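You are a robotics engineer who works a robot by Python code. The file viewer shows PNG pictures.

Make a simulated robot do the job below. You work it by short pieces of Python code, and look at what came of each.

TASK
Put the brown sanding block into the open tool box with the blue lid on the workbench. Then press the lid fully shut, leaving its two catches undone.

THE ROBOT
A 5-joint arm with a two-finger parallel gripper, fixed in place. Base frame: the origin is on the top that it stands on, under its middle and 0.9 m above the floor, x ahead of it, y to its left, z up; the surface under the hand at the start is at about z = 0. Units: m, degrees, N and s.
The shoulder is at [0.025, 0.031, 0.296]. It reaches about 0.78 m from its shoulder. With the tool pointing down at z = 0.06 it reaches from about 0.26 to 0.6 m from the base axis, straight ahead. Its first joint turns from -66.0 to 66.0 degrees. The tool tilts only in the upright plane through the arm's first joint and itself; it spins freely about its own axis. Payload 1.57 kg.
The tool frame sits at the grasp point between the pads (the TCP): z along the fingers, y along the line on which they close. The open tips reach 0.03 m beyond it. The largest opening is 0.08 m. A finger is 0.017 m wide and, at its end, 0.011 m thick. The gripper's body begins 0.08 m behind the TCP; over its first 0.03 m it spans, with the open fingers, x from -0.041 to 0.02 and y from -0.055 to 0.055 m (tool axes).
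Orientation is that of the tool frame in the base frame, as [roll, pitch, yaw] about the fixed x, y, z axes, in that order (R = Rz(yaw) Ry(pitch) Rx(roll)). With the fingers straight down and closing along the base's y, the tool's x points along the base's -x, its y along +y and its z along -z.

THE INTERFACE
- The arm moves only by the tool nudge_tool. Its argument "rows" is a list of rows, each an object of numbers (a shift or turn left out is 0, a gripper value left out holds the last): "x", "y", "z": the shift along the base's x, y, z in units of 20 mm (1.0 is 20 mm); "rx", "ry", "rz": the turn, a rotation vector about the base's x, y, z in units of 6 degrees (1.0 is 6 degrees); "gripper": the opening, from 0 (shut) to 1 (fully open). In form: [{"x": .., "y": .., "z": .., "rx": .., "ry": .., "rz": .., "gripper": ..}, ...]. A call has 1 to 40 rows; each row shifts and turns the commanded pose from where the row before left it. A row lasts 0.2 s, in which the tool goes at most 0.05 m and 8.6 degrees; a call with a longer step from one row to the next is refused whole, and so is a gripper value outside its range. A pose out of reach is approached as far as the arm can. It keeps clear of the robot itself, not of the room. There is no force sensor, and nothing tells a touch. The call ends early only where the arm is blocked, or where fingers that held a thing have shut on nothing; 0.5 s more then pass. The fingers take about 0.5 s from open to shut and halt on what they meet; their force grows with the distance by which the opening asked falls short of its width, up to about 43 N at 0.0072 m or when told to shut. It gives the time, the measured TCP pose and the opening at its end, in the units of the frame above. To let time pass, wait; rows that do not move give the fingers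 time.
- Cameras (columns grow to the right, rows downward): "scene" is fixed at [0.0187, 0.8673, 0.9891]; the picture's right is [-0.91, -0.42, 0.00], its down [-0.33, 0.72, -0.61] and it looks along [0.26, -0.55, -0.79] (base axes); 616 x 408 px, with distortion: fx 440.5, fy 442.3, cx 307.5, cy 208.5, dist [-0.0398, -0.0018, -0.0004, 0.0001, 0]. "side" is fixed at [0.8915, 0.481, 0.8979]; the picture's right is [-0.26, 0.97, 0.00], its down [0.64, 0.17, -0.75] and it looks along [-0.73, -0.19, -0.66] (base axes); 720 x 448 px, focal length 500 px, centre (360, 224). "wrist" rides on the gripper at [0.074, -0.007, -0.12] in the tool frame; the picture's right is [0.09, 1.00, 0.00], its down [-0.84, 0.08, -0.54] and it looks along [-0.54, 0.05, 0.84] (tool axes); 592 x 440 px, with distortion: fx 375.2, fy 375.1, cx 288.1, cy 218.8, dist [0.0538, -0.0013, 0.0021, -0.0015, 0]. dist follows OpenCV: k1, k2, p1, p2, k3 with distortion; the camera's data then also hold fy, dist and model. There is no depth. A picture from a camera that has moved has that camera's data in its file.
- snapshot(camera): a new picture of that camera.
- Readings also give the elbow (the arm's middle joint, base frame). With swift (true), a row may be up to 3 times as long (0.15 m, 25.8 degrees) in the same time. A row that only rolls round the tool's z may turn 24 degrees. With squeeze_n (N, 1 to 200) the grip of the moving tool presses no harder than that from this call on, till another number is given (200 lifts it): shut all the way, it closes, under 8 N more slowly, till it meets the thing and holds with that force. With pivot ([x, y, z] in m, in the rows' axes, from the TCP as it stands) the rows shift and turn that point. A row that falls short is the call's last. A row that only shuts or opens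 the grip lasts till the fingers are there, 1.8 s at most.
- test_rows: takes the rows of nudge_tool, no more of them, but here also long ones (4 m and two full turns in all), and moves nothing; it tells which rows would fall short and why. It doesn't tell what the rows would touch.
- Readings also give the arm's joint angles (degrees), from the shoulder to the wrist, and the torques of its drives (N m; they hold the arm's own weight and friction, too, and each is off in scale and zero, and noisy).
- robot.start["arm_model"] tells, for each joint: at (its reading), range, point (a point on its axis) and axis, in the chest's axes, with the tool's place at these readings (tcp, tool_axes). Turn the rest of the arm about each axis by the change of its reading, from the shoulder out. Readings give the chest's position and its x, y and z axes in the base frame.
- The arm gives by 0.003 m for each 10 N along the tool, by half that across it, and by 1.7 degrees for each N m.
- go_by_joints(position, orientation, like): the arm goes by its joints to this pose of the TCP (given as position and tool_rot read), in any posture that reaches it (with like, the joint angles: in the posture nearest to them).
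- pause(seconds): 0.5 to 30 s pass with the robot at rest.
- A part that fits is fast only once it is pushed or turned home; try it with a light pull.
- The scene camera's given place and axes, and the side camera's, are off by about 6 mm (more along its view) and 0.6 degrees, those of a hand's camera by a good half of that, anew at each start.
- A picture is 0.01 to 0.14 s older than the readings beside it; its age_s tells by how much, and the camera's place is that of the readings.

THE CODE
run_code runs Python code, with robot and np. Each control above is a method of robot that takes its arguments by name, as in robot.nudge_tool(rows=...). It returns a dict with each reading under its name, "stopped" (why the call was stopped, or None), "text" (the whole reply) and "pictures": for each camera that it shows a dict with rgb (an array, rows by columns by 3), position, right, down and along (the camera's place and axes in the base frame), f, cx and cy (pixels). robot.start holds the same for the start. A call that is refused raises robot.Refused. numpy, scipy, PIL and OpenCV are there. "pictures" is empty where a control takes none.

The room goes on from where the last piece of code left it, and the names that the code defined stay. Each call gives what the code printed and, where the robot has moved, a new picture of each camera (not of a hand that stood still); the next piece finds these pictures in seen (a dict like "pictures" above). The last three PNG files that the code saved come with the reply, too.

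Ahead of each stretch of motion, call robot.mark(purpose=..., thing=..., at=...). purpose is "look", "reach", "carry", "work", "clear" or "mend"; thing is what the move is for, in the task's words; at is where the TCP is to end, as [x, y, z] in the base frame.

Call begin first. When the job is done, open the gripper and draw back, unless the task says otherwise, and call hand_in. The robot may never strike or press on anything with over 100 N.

Request:
begin()

```text
The code runs in /workdir/runs/start0.
time_s: 0.0
position: [0.1988, 0.2503, 0.4606]
tool_rot: [-180.0, -0.1, 180.0]
opening: 0.08
joint angles: [-51.5, -5.1, 0.0, 76.1, 0.0, 109.0, 51.5]
joint torques: [-0.03, -3.86, -0.02, -3.68, 0.05, -0.01, 0.01]
elbow: [0.026, 0.0317, 0.5544]
chest position: [-0.0, -0.001, 0.2963]
chest axes: [[1.0, -0.0002, 0.0], [0.0002, 1.0, 0.0], [0.0, 0.0, 1.0]]
at 0 s; pictures: scene, wrist, side
```

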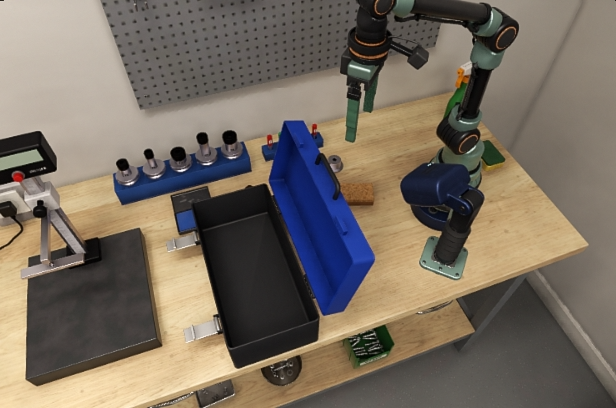

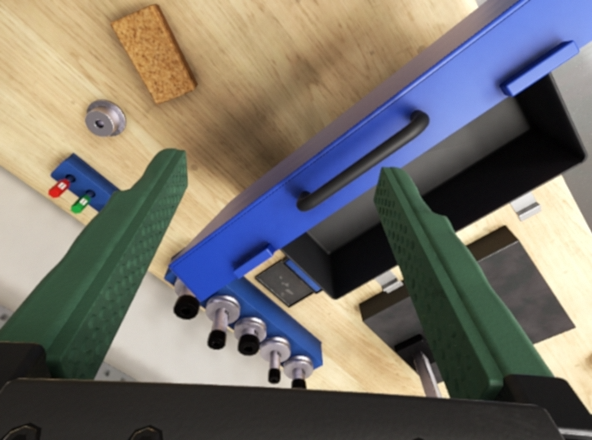

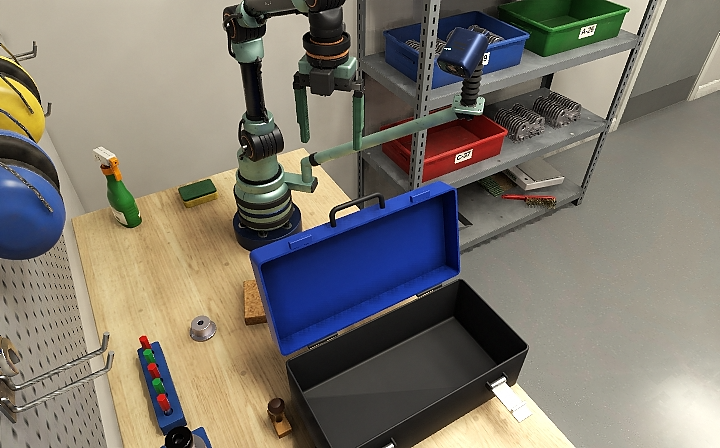

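```python
import cv2, json
from PIL import Image
s=robot.start
print({k:v for k,v in s.items() if k not in('pictures',)})
for k,p in s['pictures'].items():
    print(k,{a:b for a,b in p.items() if a!='rgb'})
    im=Image.fromarray(p['rgb']); im.resize((im.width*3,im.height*3),Image.LANCZOS).save(f'{k}0.png')
```

```text
{'stopped': None, 'text': 'time_s: 0.0\nposition: [0.1988, 0.2503, 0.4606]\ntool_rot: [-180.0, -0.1, 180.0]\nopening: 0.08\njoint angles: [-51.5, -5.1, 0.0, 76.1, 0.0, 109.0, 51.5]\njoint torques: [-0.03, -3.86, -0.02, -3.68, 0.05, -0.01, 0.01]\nelbow: [0.026, 0.0317, 0.5544]\nchest position: [-0.0, -0.001, 0.2963]\nchest axes: [[1.0, -0.0002, 0.0], [0.0002, 1.0, 0.0], [0.0, 0.0, 1.0]]', 'time_s': 0.0, 'position': [0.1988, 0.2503, 0.4606], 'tool_rot': [-180.0, -0.1, 180.0], 'opening': 0.08, 'joint angles': [-51.5, -5.1, 0.0, 76.1, 0.0, 109.0, 51.5], 'joint torques': [-0.03, -3.86, -0.02, -3.68, 0.05, -0.01, 0.01], 'elbow': [0.026, 0.0317, 0.5544], 'chest position': [-0.0, -0.001, 0.2963], 'chest axes': [[1.0, -0.0002, 0.0], [0.0002, 1.0, 0.0], [0.0, 0.0, 1.0]], 'arm_model': {'at': [-51.53, -5.06, 0.0, 76.09, 0.0, 108.95, 51.51], 'range': [[-64.0, 64.0], [-84.0, 118.0], [0.0, 0.0], [2.0, 147.0], [0.0, 0.0], [-107.0, 124.0], [-172.0, 172.0]], 'point': [[0.0, 0.0, -0.106], [0.0249, 0.0313, 0.0], [0.0206, 0.026, 0.077], [0.0255, 0.0321, 0.2587], [0.0776, 0.0977, 0.3127], [0.1986, 0.2499, 0.3796], [0.1986, 0.25, 0.3196]], 'axis': [[0.0, 0.0, -1.0], [-0.7829, 0.6222, 0.0], [0.0, 0.0, 0.0], [-0.7829, 0.6222, 0.0], [0.0, 0.0, 0.0], [-0.7829, 0.6222, 0.0], [0.0002, 0.0002, -1.0]], 'slides': [False, False, False, False, False, False, False], 'tcp': [0.1987, 0.25, 0.1646], 'tool_axes': [[-1.0, -0.0003, -0.0002], [-0.0003, 1.0, 0.0002], [0.0002, 0.0002, -1.0]]}}
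scene {'position': array([0.0187, 0.8673, 0.9891]), 'right': array([-0.9073, -0.4206,  0.    ]), 'down': array([-0.3333,  0.719 , -0.6099]), 'along': array([ 0.2565, -0.5534, -0.7925]), 'f': 440.5, 'cx': 307.5, 'cy': 208.5, 'fy': 442.3, 'dist': array([-0.0398, -0.0018, -0.0004,  0.0001,  0.    ]), 'model': 'radial', 'age_s': 0.033}
wrist {'position': array([0.1258, 0.2438, 0.5815]), 'right': array([-0.0929,  0.9956,  0.0011]), 'down': array([0.8362, 0.0773, 0.543 ]), 'along': array([ 0.5406,  0.0514, -0.8398]), 'f': 375.2, 'cx': 288.1, 'cy': 218.8, 'fy': 375.1, 'dist': array([ 0.0538, -0.0013,  0.0021, -0.0015,  0.    ]), 'model': 'radial', 'age_s': 0.043}
side {'position': array([0.8915, 0.481 , 0.8979]), 'right': array([-0.2553,  0.9669,  0.    ]), 'down': array([ 0.6378,  0.1684, -0.7515]), 'along': array([-0.7266, -0.1918, -0.6597]), 'f': 500.4, 'cx': 360.0, 'cy': 224.0, 'age_s': 0.034}
at 0 s; pictures: scene0.png, wrist0.png
```

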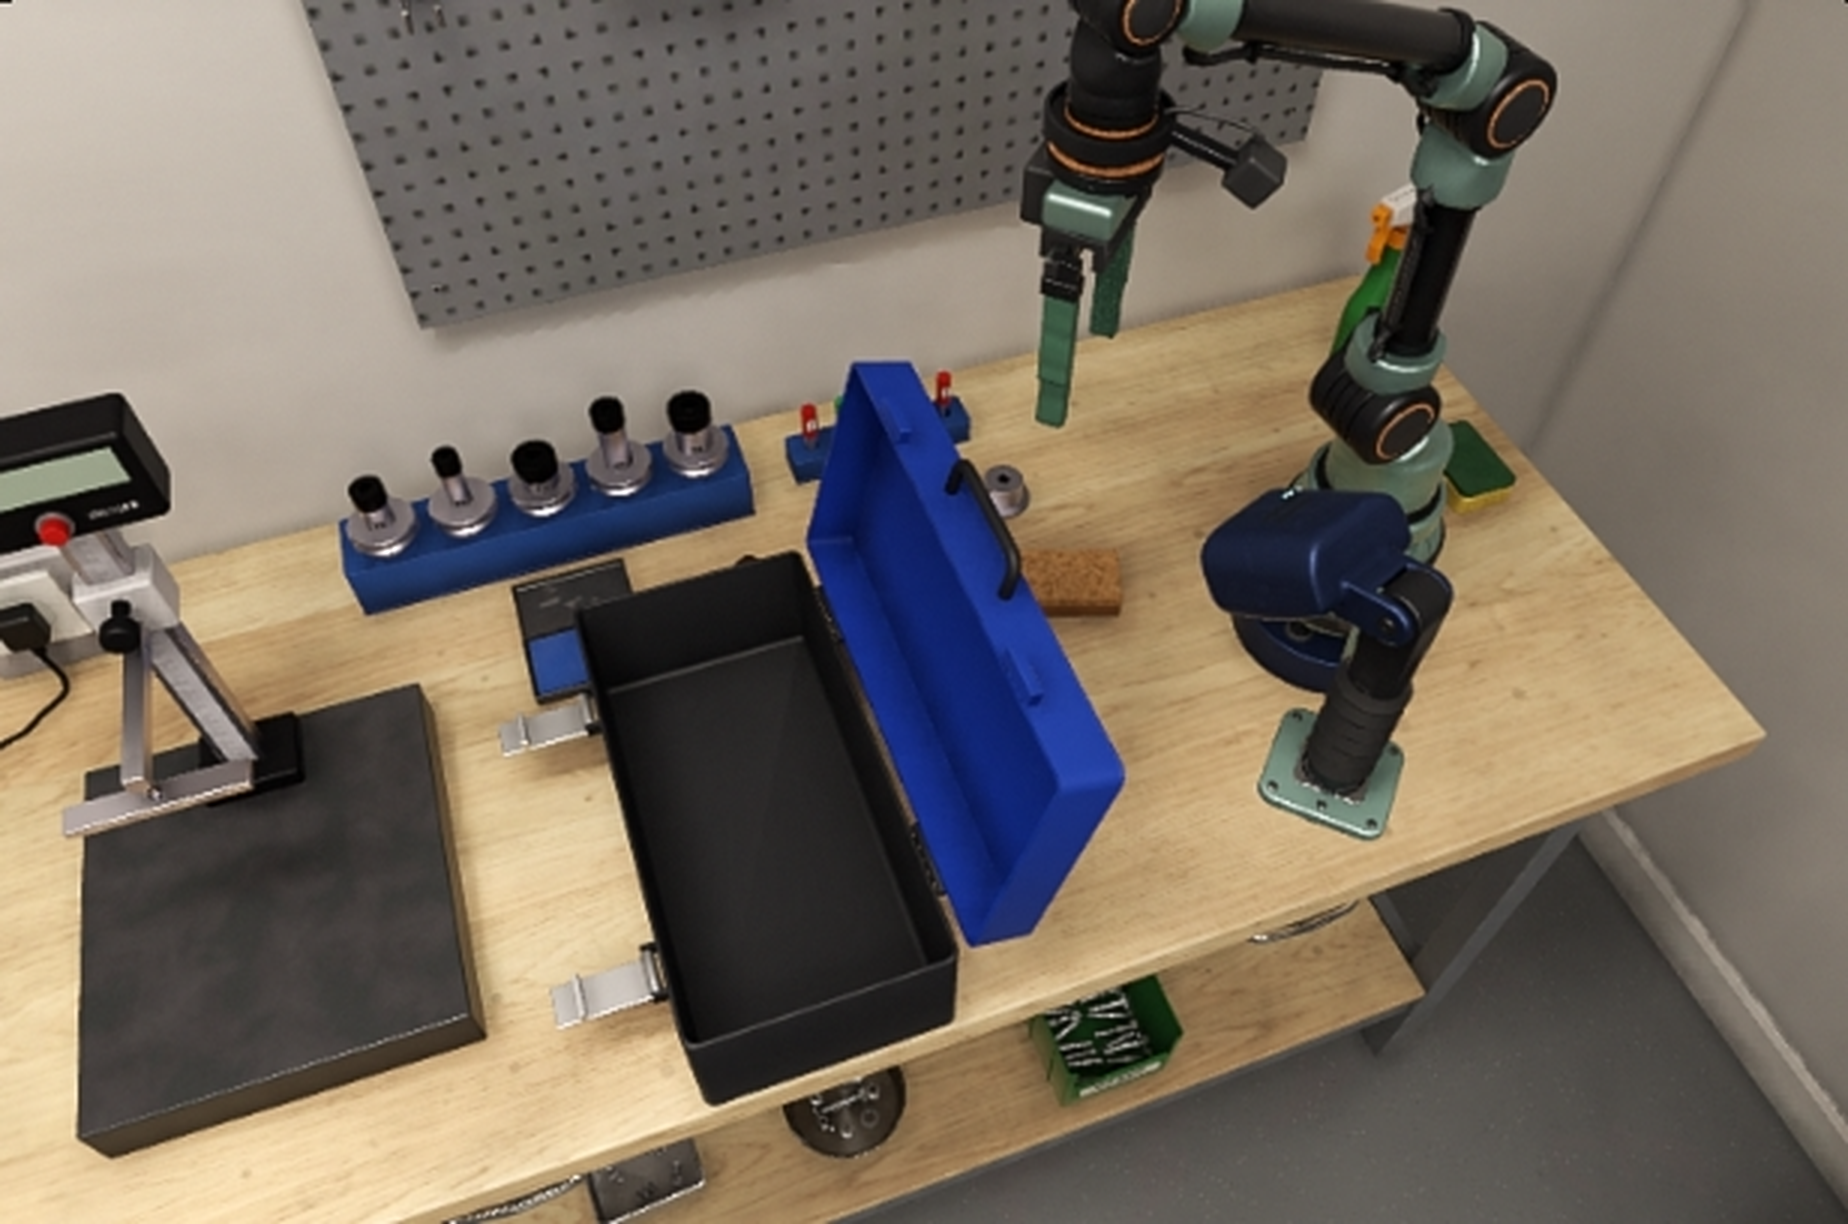

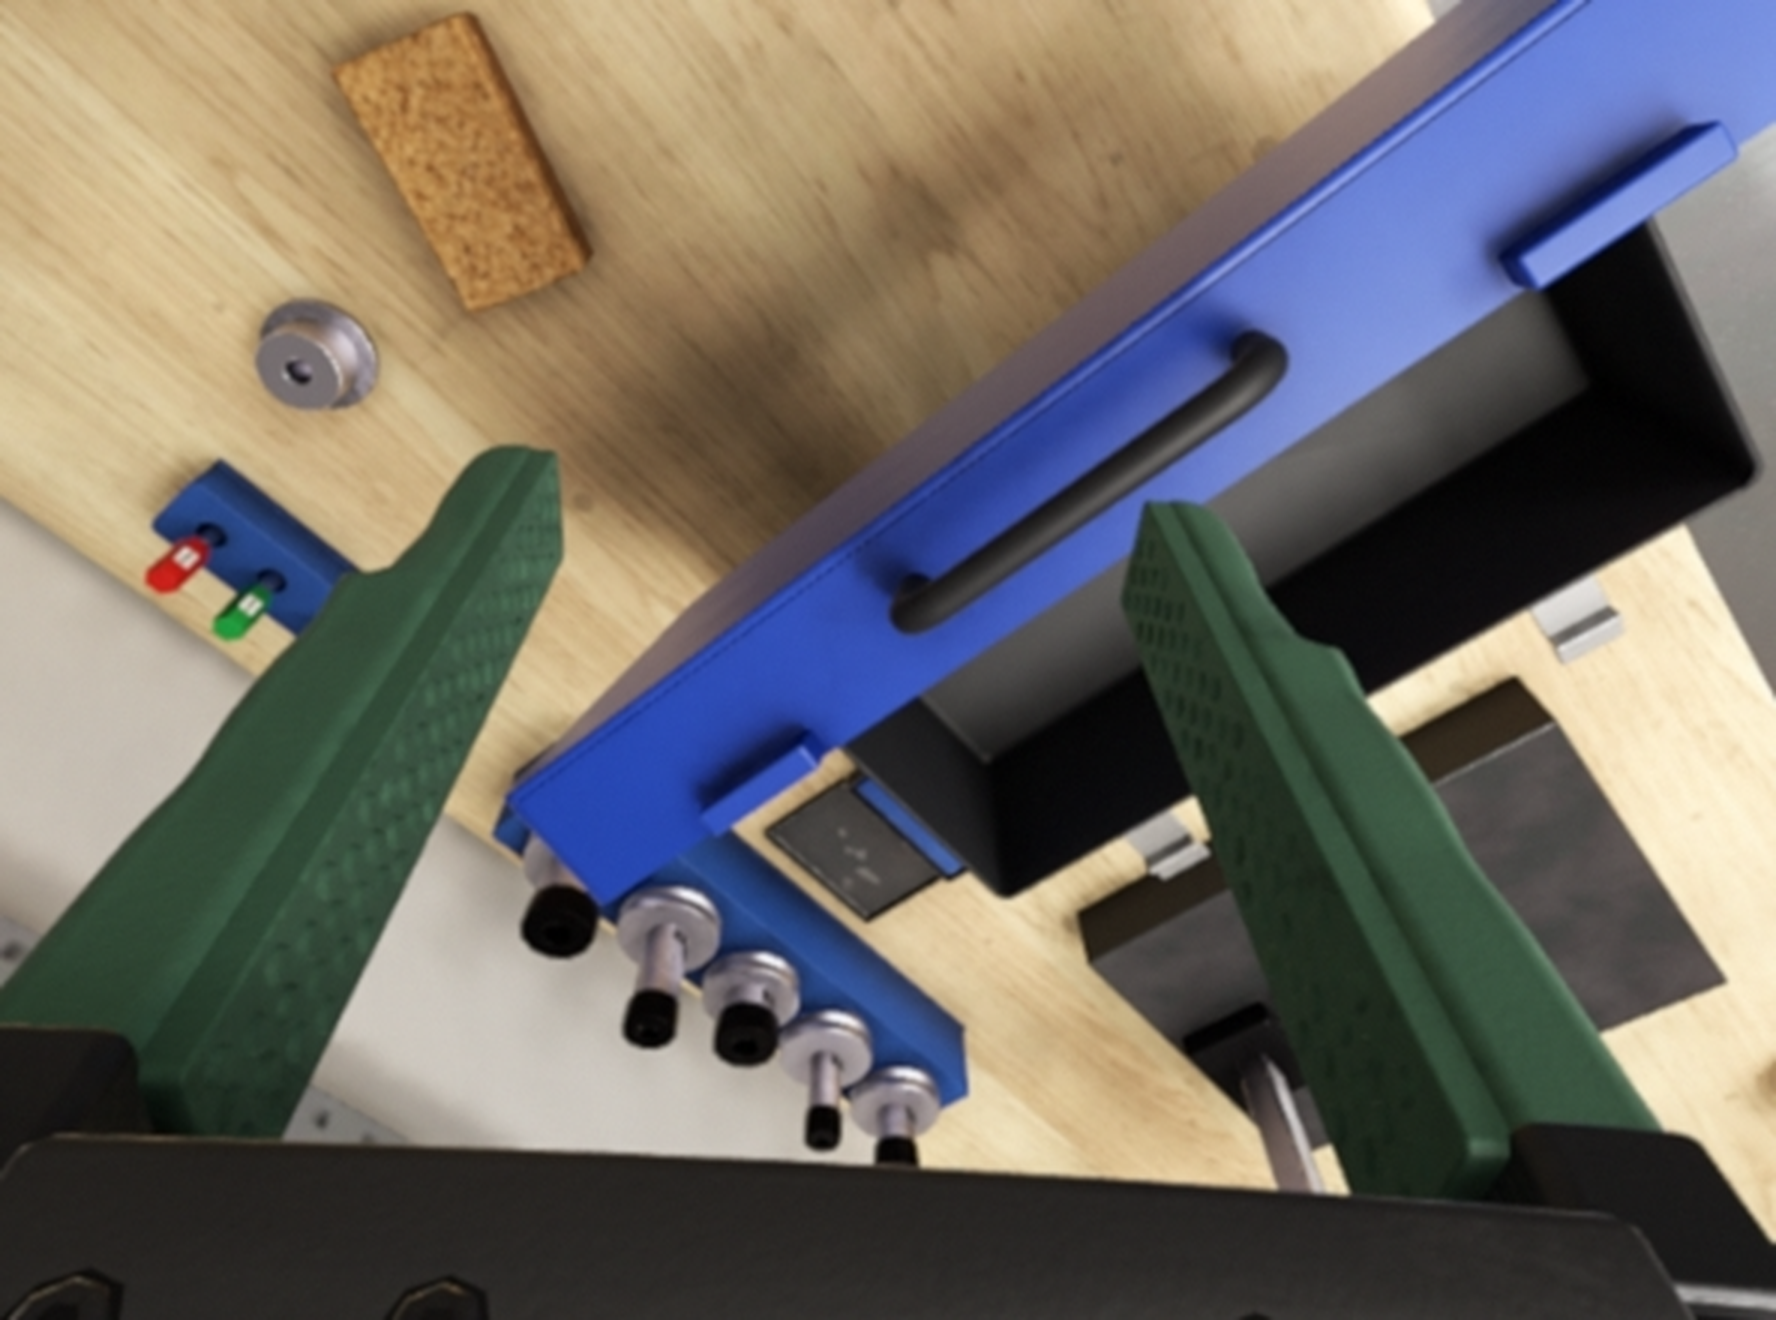

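View /workdir/runs/start0/side0.png

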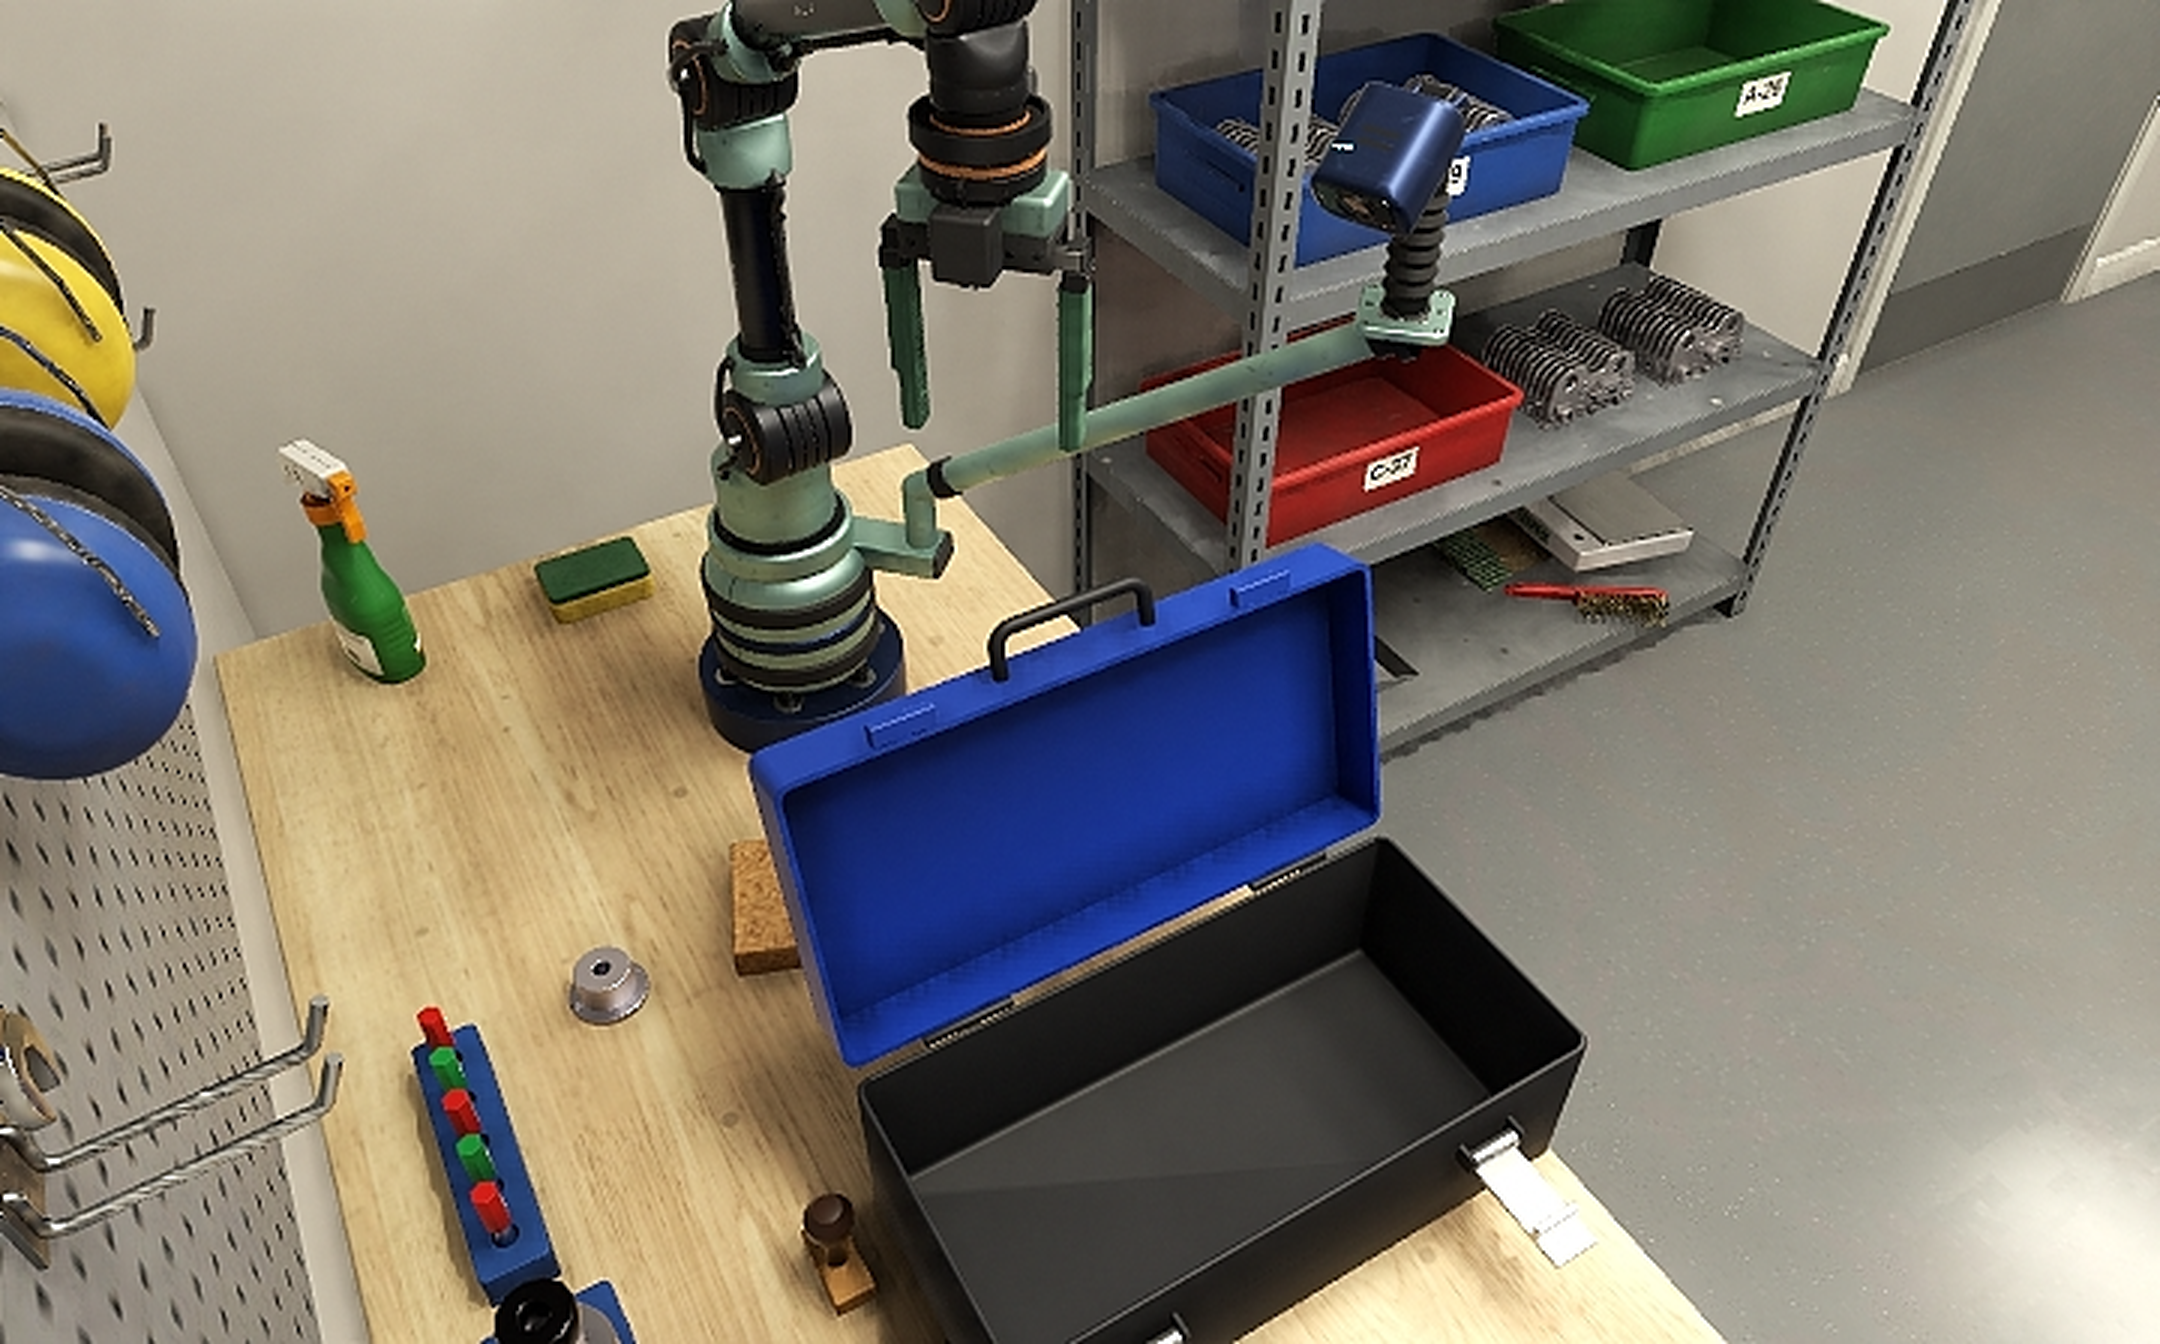

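```python
P0=robot.start['pictures']
def K(p): return np.array([[p['f'],0,p['cx']],[0,p.get('fy',p['f']),p['cy']],[0,0,1.]])
def D(p): return np.array(p.get('dist',np.zeros(5)),float)
def Rm(p): return np.array([p['right'],p['down'],p['along']],float)
def ray(p,uv):
    n=cv2.undistortPoints(np.array([[uv]],float),K(p),D(p))[0,0]
    d=Rm(p).T@np.array([n[0],n[1],1]); return np.array(p['position'],float),d/np.linalg.norm(d)
def proj(p,X):
    X=np.atleast_2d(np.array(X,float)); Xc=(X-p['position'])@Rm(p).T
    return cv2.projectPoints(Xc,np.zeros(3),np.zeros(3),K(p),D(p))[0][:,0]
def onz(p,uv,z):
    o,d=ray(p,uv); return o+d*(z-o[2])/d[2]
def tri(obs):
    A=np.zeros((3,3));b=np.zeros(3)
    for p,uv in obs:
        o,d=ray(p,uv);M=np.eye(3)-np.outer(d,d);A+=M;b+=M@o
    X=np.linalg.solve(A,b)
    return X,[np.round(proj(p,X)[0]-uv,1) for p,uv in obs]
def u3(x,y,k=3): return ((x+.5)/k-.5,(y+.5)/k-.5)
sc,wr,sd=P0['scene'],P0['wrist'],P0['side']
np.set_printoptions(precision=4,suppress=True)
F={'rim hinge -y':[(sc,u3(797,551)),(sd,u3(861,1087))],
'rim hinge +y':[(sc,u3(957,957)),(sd,u3(1385,838))],
'rim front +y':[(sc,u3(686,1047)),(sd,u3(1588,1040)),(wr,u3(1758,472))],
'rim front -y':[(sc,u3(575,610)),(wr,u3(1005,897))],
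'lid lip top -y':[(sc,u3(855,365)),(sd,u3(775,792)),(wr,u3(605,905))],
'lid top top -y':[(sc,u3(908,363)),(sd,u3(750,757)),(wr,u3(508,800))],
'lid lip top +y':[(sc,u3(1060,790)),(sd,u3(1368,566))],
'lid top top +y':[(sc,u3(1123,775)),(sd,u3(1322,543))],
'lid lip bot -y':[(sc,u3(808,545)),(sd,u3(850,1067))],
'lid lip bot +y':[(sc,u3(972,945)),(sd,u3(1381,820))],
'blk a':[(sc,u3(1116,549)),(sd,u3(731,843)),(wr,u3(334,70))],
'blk b':[(sc,u3(1121,601)),(wr,u3(463,14))],
'blk c':[(sd,u3(734,951)),(wr,u3(470,309))],
'knob':[(sc,u3(1003,478)),(sd,u3(602,968)),(wr,u3(298,371))],
'floor hinge +y':[(sd,u3(1361,950))],
'handle base -y':[(sc,u3(951,489)),(sd,u3(1000,678)),(wr,u3(915,590))],
'handle base +y':[(sc,u3(1005,594)),(sd,u3(1146,622)),(wr,u3(1250,350))],
}
for k,v in F.items():
    if len(v)>1: print(k,*tri(v))
```

```text
rim hinge -y [0.4336 0.2276 0.1206] [array([ 1. , -1.2]), array([1.6, 1.6])]
rim hinge +y [0.1549 0.5092 0.1223] [array([ 1.8, -1.9]), array([2.1, 1.6])]
rim front +y [0.2917 0.6452 0.1231] [array([ 2.3, -1.4]), array([1.5, 2. ]), array([1.5, 0.6])]
rim front -y [0.5755 0.366  0.1184] [array([-0.3, -0.5]), array([ 0.2, -0.8])]
lid lip top -y [0.3922 0.1853 0.3185] [array([ 0.1, -3.3]), array([3.1, 2.2]), array([-0.2, -3.7])]
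lid top top -y [0.3615 0.1547 0.3073] [array([ 0.3, -3.2]), array([2.7, 2.4]), array([ 0.4, -3.2])]
lid lip top +y [0.1113 0.4678 0.3179] [array([ 2.1, -2.6]), array([2.3, 2.1])]
lid top top +y [0.0819 0.4359 0.3083] [array([ 2.2, -2.8]), array([2.4, 2.3])]
lid lip bot -y [0.4259 0.2192 0.1252] [array([ 1.3, -1.7]), array([2.2, 2.2])]
lid lip bot +y [0.1479 0.5028 0.133 ] [array([ 1.2, -1.3]), array([1.4, 1.1])]
blk a [0.2017 0.0231 0.0274] [array([ 1. , -2.4]), array([2. , 2.3]), array([ 0.3, -1.3])]
blk b [0.1788 0.0727 0.0046] [array([0.1, 0. ]), array([0.1, 0.3])]
blk c [0.2982 0.0688 0.035 ] [array([1.1, 0.3]), array([-1.7,  0.3])]
knob [ 0.3367 -0.0151  0.0299] [array([ 0.8, -2.2]), array([1.7, 2.1]), array([ 0.9, -1.1])]
handle base -y [0.2716 0.2719 0.316 ] [array([ 0.8, -2.7]), array([1.9, 2.2]), array([ 0.9, -2.4])]
handle base +y [0.2001 0.3432 0.3158] [array([ 1.1, -2.7]), array([2. , 2.3]), array([ 1. , -2.3])]
at 0 s; pictures: none, as the robot has not moved
```

```python
def crop(p,x0,y0,x1,y1,k=10,gamma=1.0,pts=None):
    a=p['rgb'][y0:y1,x0:x1].astype(np.float32)/255
    a=(a**gamma*255).astype(np.uint8)
    a=cv2.resize(a,None,fx=k,fy=k,interpolation=cv2.INTER_CUBIC).copy()
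    for x in range((x0//10+1)*10,x1,10):
        X=int((x-x0+.5)*k); cv2.line(a,(X,0),(X,10),(255,0,0),1); cv2.putText(a,str(x),(X-12,24),0,.4,(255,0,0),1)
    for y in range((y0//10+1)*10,y1,10):
        Y=int((y-y0+.5)*k); cv2.line(a,(0,Y),(10,Y),(255,0,0),1); cv2.putText(a,str(y),(12,Y+4),0,.4,(255,0,0),1)
    if pts is not None:
        for u,v in pts: cv2.circle(a,(int((u-x0+.5)*k),int((v-y0+.5)*k)),3,(0,255,255),-1)
    return a
def sv(n,a): Image.fromarray(a).save(n)
sv('a.png',crop(wr,95,0,215,115,9))
sv('b.png',np.hstack([crop(sc,320,150,390,220,12),crop(sd,220,265,290,335,12)]))
sv('c.png',np.hstack([crop(sc,330,70,400,150,12),crop(sd,290,80,375,160,12)]))
```

```text
at 0 s; pictures: a.png, b.png, c.png
```

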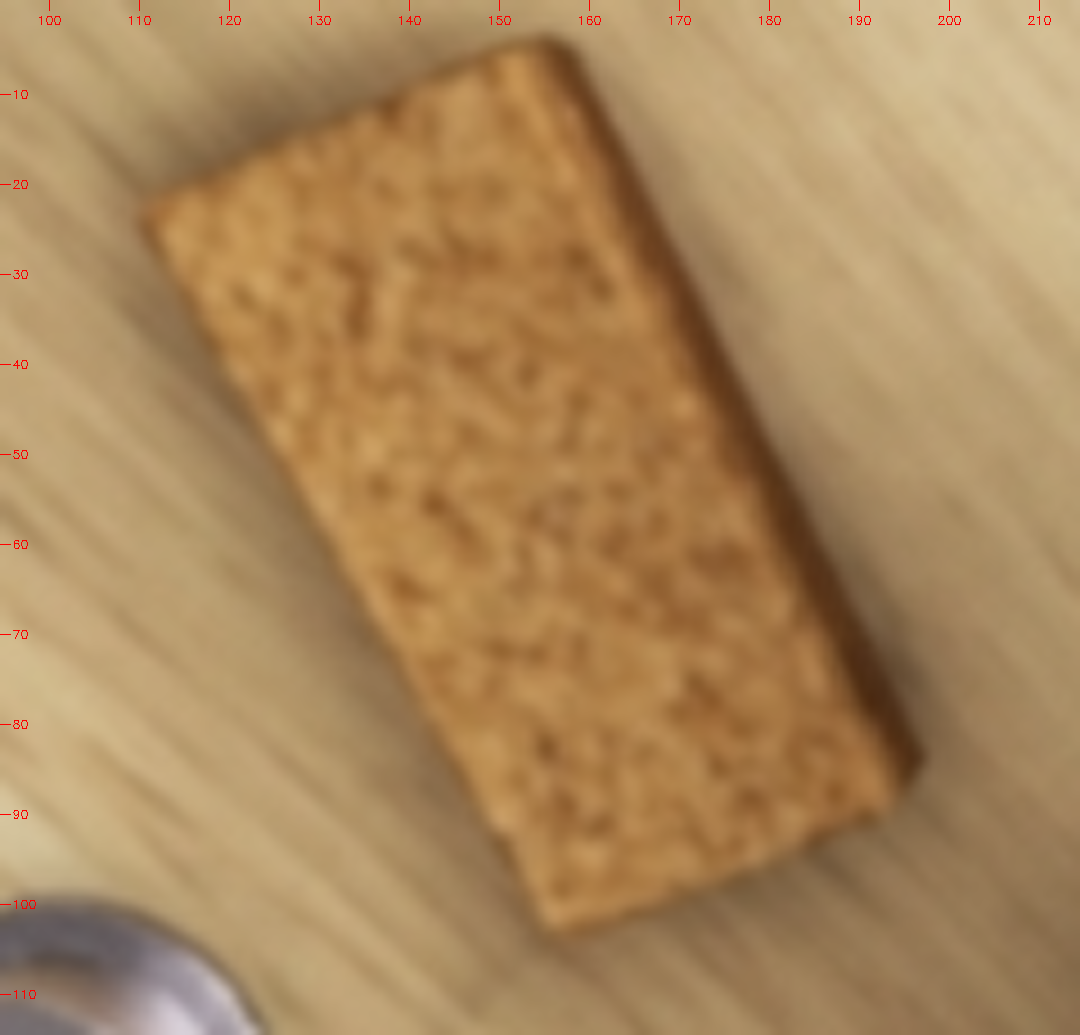

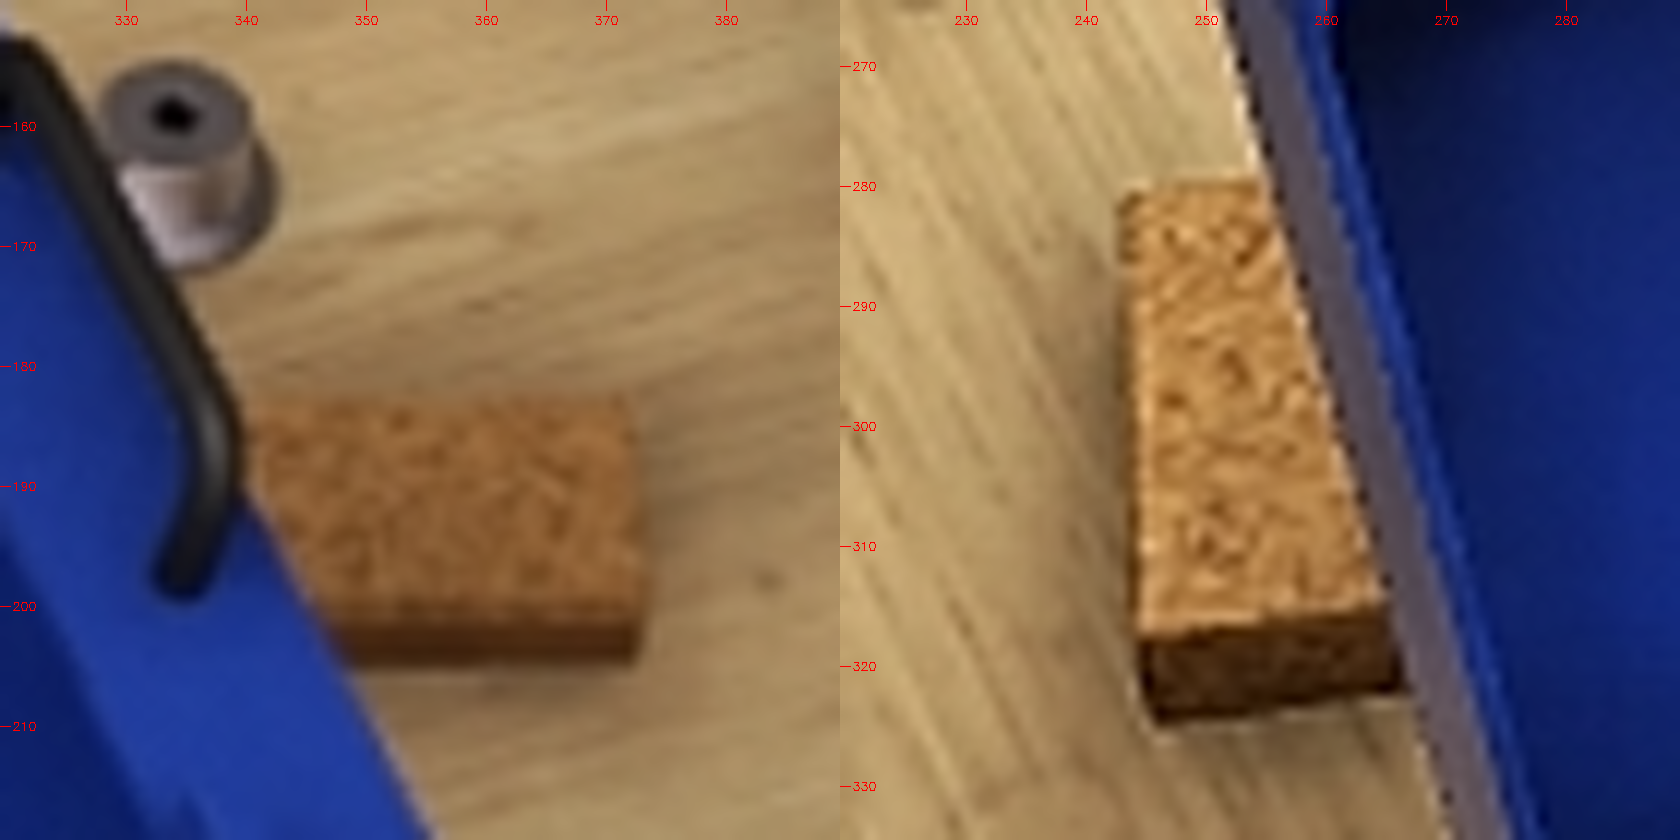

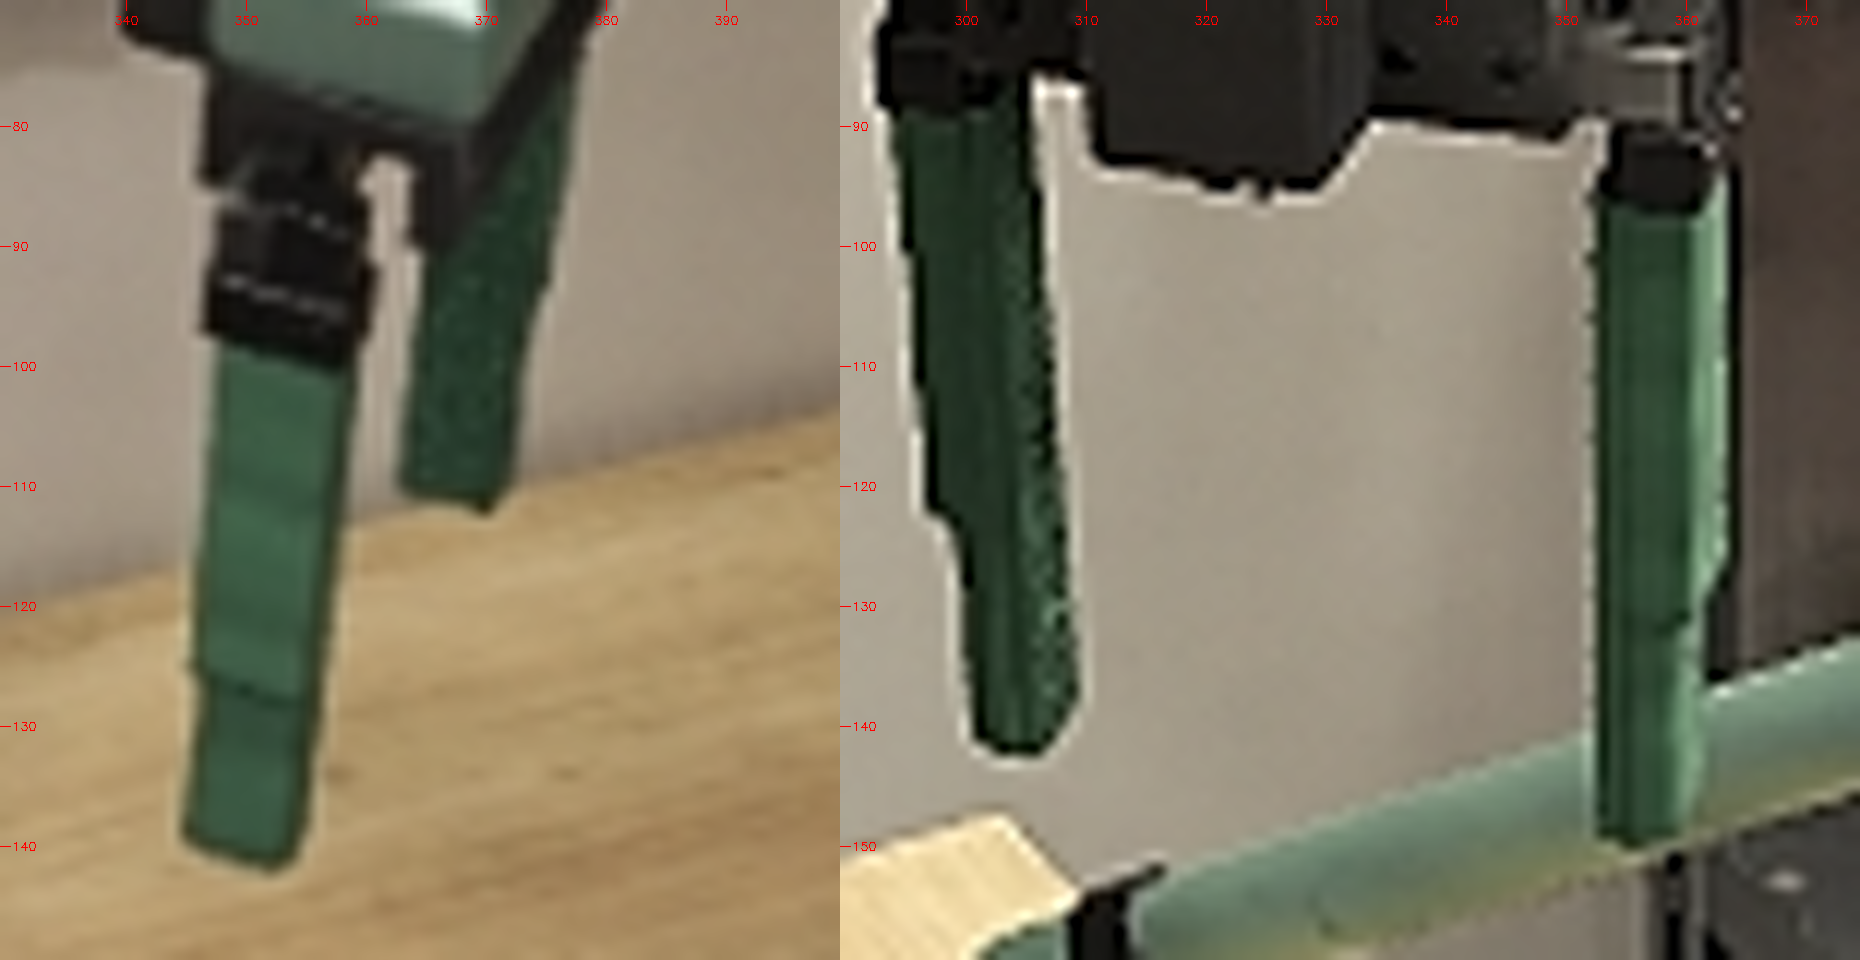

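```python
from scipy.optimize import least_squares
from scipy.spatial.transform import Rotation as Rot
def adj(p,v):
    q=dict(p); R=Rot.from_rotvec(v[3:]).as_matrix()@Rm(p)
    q['position']=np.array(p['position'])+Rm(p).T@v[:3]; q['right'],q['down'],q['along']=R; return q
nm={id(sc):0,id(wr):1,id(sd):2}
F['blk a']=[(sc,(372.3,182.6)),(sd,(242.8,280.8)),(wr,(109.8,22.7))]
F['blk b']=[(sc,(374,200.7)),(wr,(154.5,3.3))]
F['blk c']=[(sd,(244.3,318)),(wr,(155.7,104.3))]
F['blk b0']=[(sc,(372.8,204.9)),(wr,(158.3,4.6))]
F['knob']=[(sc,(334.2,159.1)),(sd,u3(602,968)),(wr,u3(298,371))]
F['bench corner']=[(sc,u3(1765,735)),(sd,u3(910,443))]
F.pop('floor hinge +y',None)
zfix={'blk b0':0,'bench corner':0}
known=[(0,(366.7,111.6),(0.1988,0.2103,0.4306)),(0,(349.3,141.2),(0.1988,0.3013,0.4306)),
(2,(303.8,142.3),(0.2063,0.2048,0.4306)),(2,(356,150),(0.2063,0.2958,0.4306)),
(1,u3(556,452),(0.1913,0.2103,.4306)),(1,u3(1146,502),(0.1913,0.2903,.4306)),(1,u3(563,552),(0.2063,0.2103,.4306)),(1,u3(1122,600),(0.2063,0.2903,.4306))]
cams0=[sc,wr,sd]
for c,uv,X in known: print(c,proj(cams0[c],X)[0]-uv)
keys=list(F)
def res(x):
    cs=[adj(cams0[i],x[6*i:6*i+6]) for i in range(3)]; r=[]
    for j,k in enumerate(keys):
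        X=x[18+3*j:21+3*j]; s=.6 if k.startswith(('blk','knob')) else 1.3
        for p,uv in F[k]: r+=list((proj(cs[nm[id(p)]],X)[0]-uv)/s)
        if k in zfix: r.append((X[2]-zfix[k])/.002)
    for c,uv,X in known: r+=list((proj(cs[c],X)[0]-uv)/(3 if c==1 else 1))
    for i in range(3):
        f=.55 if i==1 else 1
        r+=list(x[6*i:6*i+3]/(np.array([.004,.004,.006])*f))+list(x[6*i+3:6*i+6]/np.radians(.45*f))
    return np.array(r)
x0=np.r_[np.zeros(18),np.concatenate([tri(F[k])[0] for k in keys])]
o=least_squares(res,x0,loss='soft_l1',x_scale=.01); cal=o.x[:18].reshape(3,6)
print(cal[:,:3],np.degrees(cal[:,3:]),o.cost)
cs=[adj(cams0[i],cal[i]) for i in range(3)]
for k in keys: print(k,*tri([(cs[nm[id(p)]],uv) for p,uv in F[k]]))
for z in(.025,.03):
    B=np.array([onz(cs[1],uv,z) for uv in[(109.8,22.7),(154.5,3.3),(194.5,89),(155.7,104.3)]]);print(B,B.mean(0),np.linalg.norm(B-np.roll(B,1,0),axis=1))
print(onz(cs[2],(245.6,325.2),0),onz(cs[1],(197.8,84),0))
```

```text
0 [-0.9839 -2.3758]
0 [-0.8446 -2.303 ]
2 [2.5404 4.6079]
2 [1.5396 4.4202]
1 [ 9.9447 -1.3939]
1 [-2.0206 -2.0401]
1 [ 9.0824 -3.2822]
1 [-1.4282 -4.8376]
[[ 0.0001 -0.0014 -0.0006]
 [ 0.0012 -0.0017  0.0052]
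 [ 0.0008  0.0026  0.0045]] [[-0.1442  0.0305  0.4294]
 [ 0.0345 -0.0138 -0.0636]
 [ 0.311  -0.1691 -0.0969]] 7.63982537612417
rim hinge -y [0.4371 0.2294 0.1209] [array([-0.1,  0.1]), array([-0.1, -0.1])]
rim hinge +y [0.1577 0.5086 0.118 ] [array([-0.,  0.]), array([-0., -0.])]
rim front +y [0.294  0.6454 0.1186] [array([0.7, 0.2]), array([-0.2,  0.3]), array([0.5, 1. ])]
rim front -y [0.5751 0.3657 0.1185] [array([0.2, 0.3]), array([-0.2,  0.5])]
lid lip top -y [0.3944 0.1867 0.3161] [array([-0.1, -0.8]), array([1. , 0.5]), array([-0.7, -1. ])]
lid top top -y [0.3636 0.1563 0.305 ] [array([ 0.1, -0.5]), array([0.6, 0.5]), array([-0.2, -0.5])]
lid lip top +y [0.1145 0.4674 0.3143] [array([ 0.1, -0.1]), array([0.1, 0.1])]
lid top top +y [0.0851 0.4355 0.3049] [array([ 0.2, -0.3]), array([0.2, 0.2])]
lid lip bot -y [0.4294 0.221  0.1255] [array([ 0.3, -0.3]), array([0.4, 0.4])]
lid lip bot +y [0.1507 0.5023 0.1288] [array([-0.6,  0.7]), array([-0.7, -0.6])]
blk a [0.204  0.0236 0.0257] [array([-0.1,  0.1]), array([0.2, 0. ]), array([-0.5, -0.1])]
blk b [0.1766 0.0822 0.0229] [array([ 0.1, -0. ]), array([0.1, 0.2])]
blk c [0.3024 0.0712 0.0262] [array([-0.2, -0. ]), array([ 0.4, -0. ])]
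knob [ 0.3388 -0.0127  0.0291] [array([0.2, 0. ]), array([-0. ,  0.1]), array([0.2, 0.5])]
handle base -y [0.2739 0.2728 0.3134] [array([ 0.1, -0. ]), array([-0.1,  0.1]), array([0.3, 0.1])]
handle base +y [0.2026 0.3436 0.3131] [array([ 0.1, -0.1]), array([0.1, 0.1]), array([0.1, 0. ])]
blk b0 [0.1788 0.0803 0.0008] [array([-0.2, -0.1]), array([-0. , -0.5])]
bench corner [-0.4028 -0.0461 -0.0019] [array([ 0.1, -0.1]), array([0.1, 0.1])]
[[0.2041 0.0241 0.025 ]
 [0.1763 0.0828 0.025 ]
 [0.2757 0.1267 0.025 ]
 [0.3029 0.0703 0.025 ]] [0.2398 0.076  0.025 ] [0.1091 0.065  0.1086 0.0627]
[[0.2034 0.0261 0.03  ]
 [0.1759 0.0843 0.03  ]
 [0.2743 0.1278 0.03  ]
 [0.3013 0.0719 0.03  ]] [0.2387 0.0775 0.03  ] [0.1081 0.0644 0.1077 0.0621]
[0.3021 0.0702 0.    ] [0.2748 0.1265 0.    ]
at 0 s; pictures: none, as the robot has not moved
```

```python
am=robot.start['arm_model']; CH=np.array([0,0,0.2963])
def fk(q,extra=None):
    pts=np.array(am['point'],float); ax=np.array(am['axis'],float); tcp=np.array(am['tcp'],float); T=np.array(am['tool_axes'],float)
    for i in range(7):
        if np.linalg.norm(ax[i])<.5: continue
        R=Rot.from_rotvec(ax[i]/np.linalg.norm(ax[i])*np.radians(q[i]-am['at'][i])).as_matrix(); c=pts[i].copy()
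        pts[i+1:]=(pts[i+1:]-c)@R.T+c; ax[i+1:]=ax[i+1:]@R.T; tcp=R@(tcp-c)+c; T=T@R.T
    return pts+CH,tcp+CH,T
pts,tcp,T=fk(am['at']); print(pts,tcp)
L=[pts[3],pts[4],pts[5],pts[6]]+[pts[4]+(pts[5]-pts[4])*a for a in np.linspace(-.4,1,15)]
sv('a.png',crop(cs[0],335,0,530,90,9,.6,proj(cs[0],L)))
sv('b.png',crop(cs[2],210,0,380,110,9,.6,proj(cs[2],L)))
sv('c.png',crop(cs[2],240,170,470,280,8,.8))
```

```text
[[0.     0.     0.1903]
 [0.0249 0.0313 0.2963]
 [0.0206 0.026  0.3733]
 [0.0255 0.0321 0.555 ]
 [0.0776 0.0977 0.609 ]
 [0.1986 0.2499 0.6759]
 [0.1986 0.25   0.6159]] [0.1987 0.25   0.4609]
at 0 s; pictures: a.png, b.png, c.png
```

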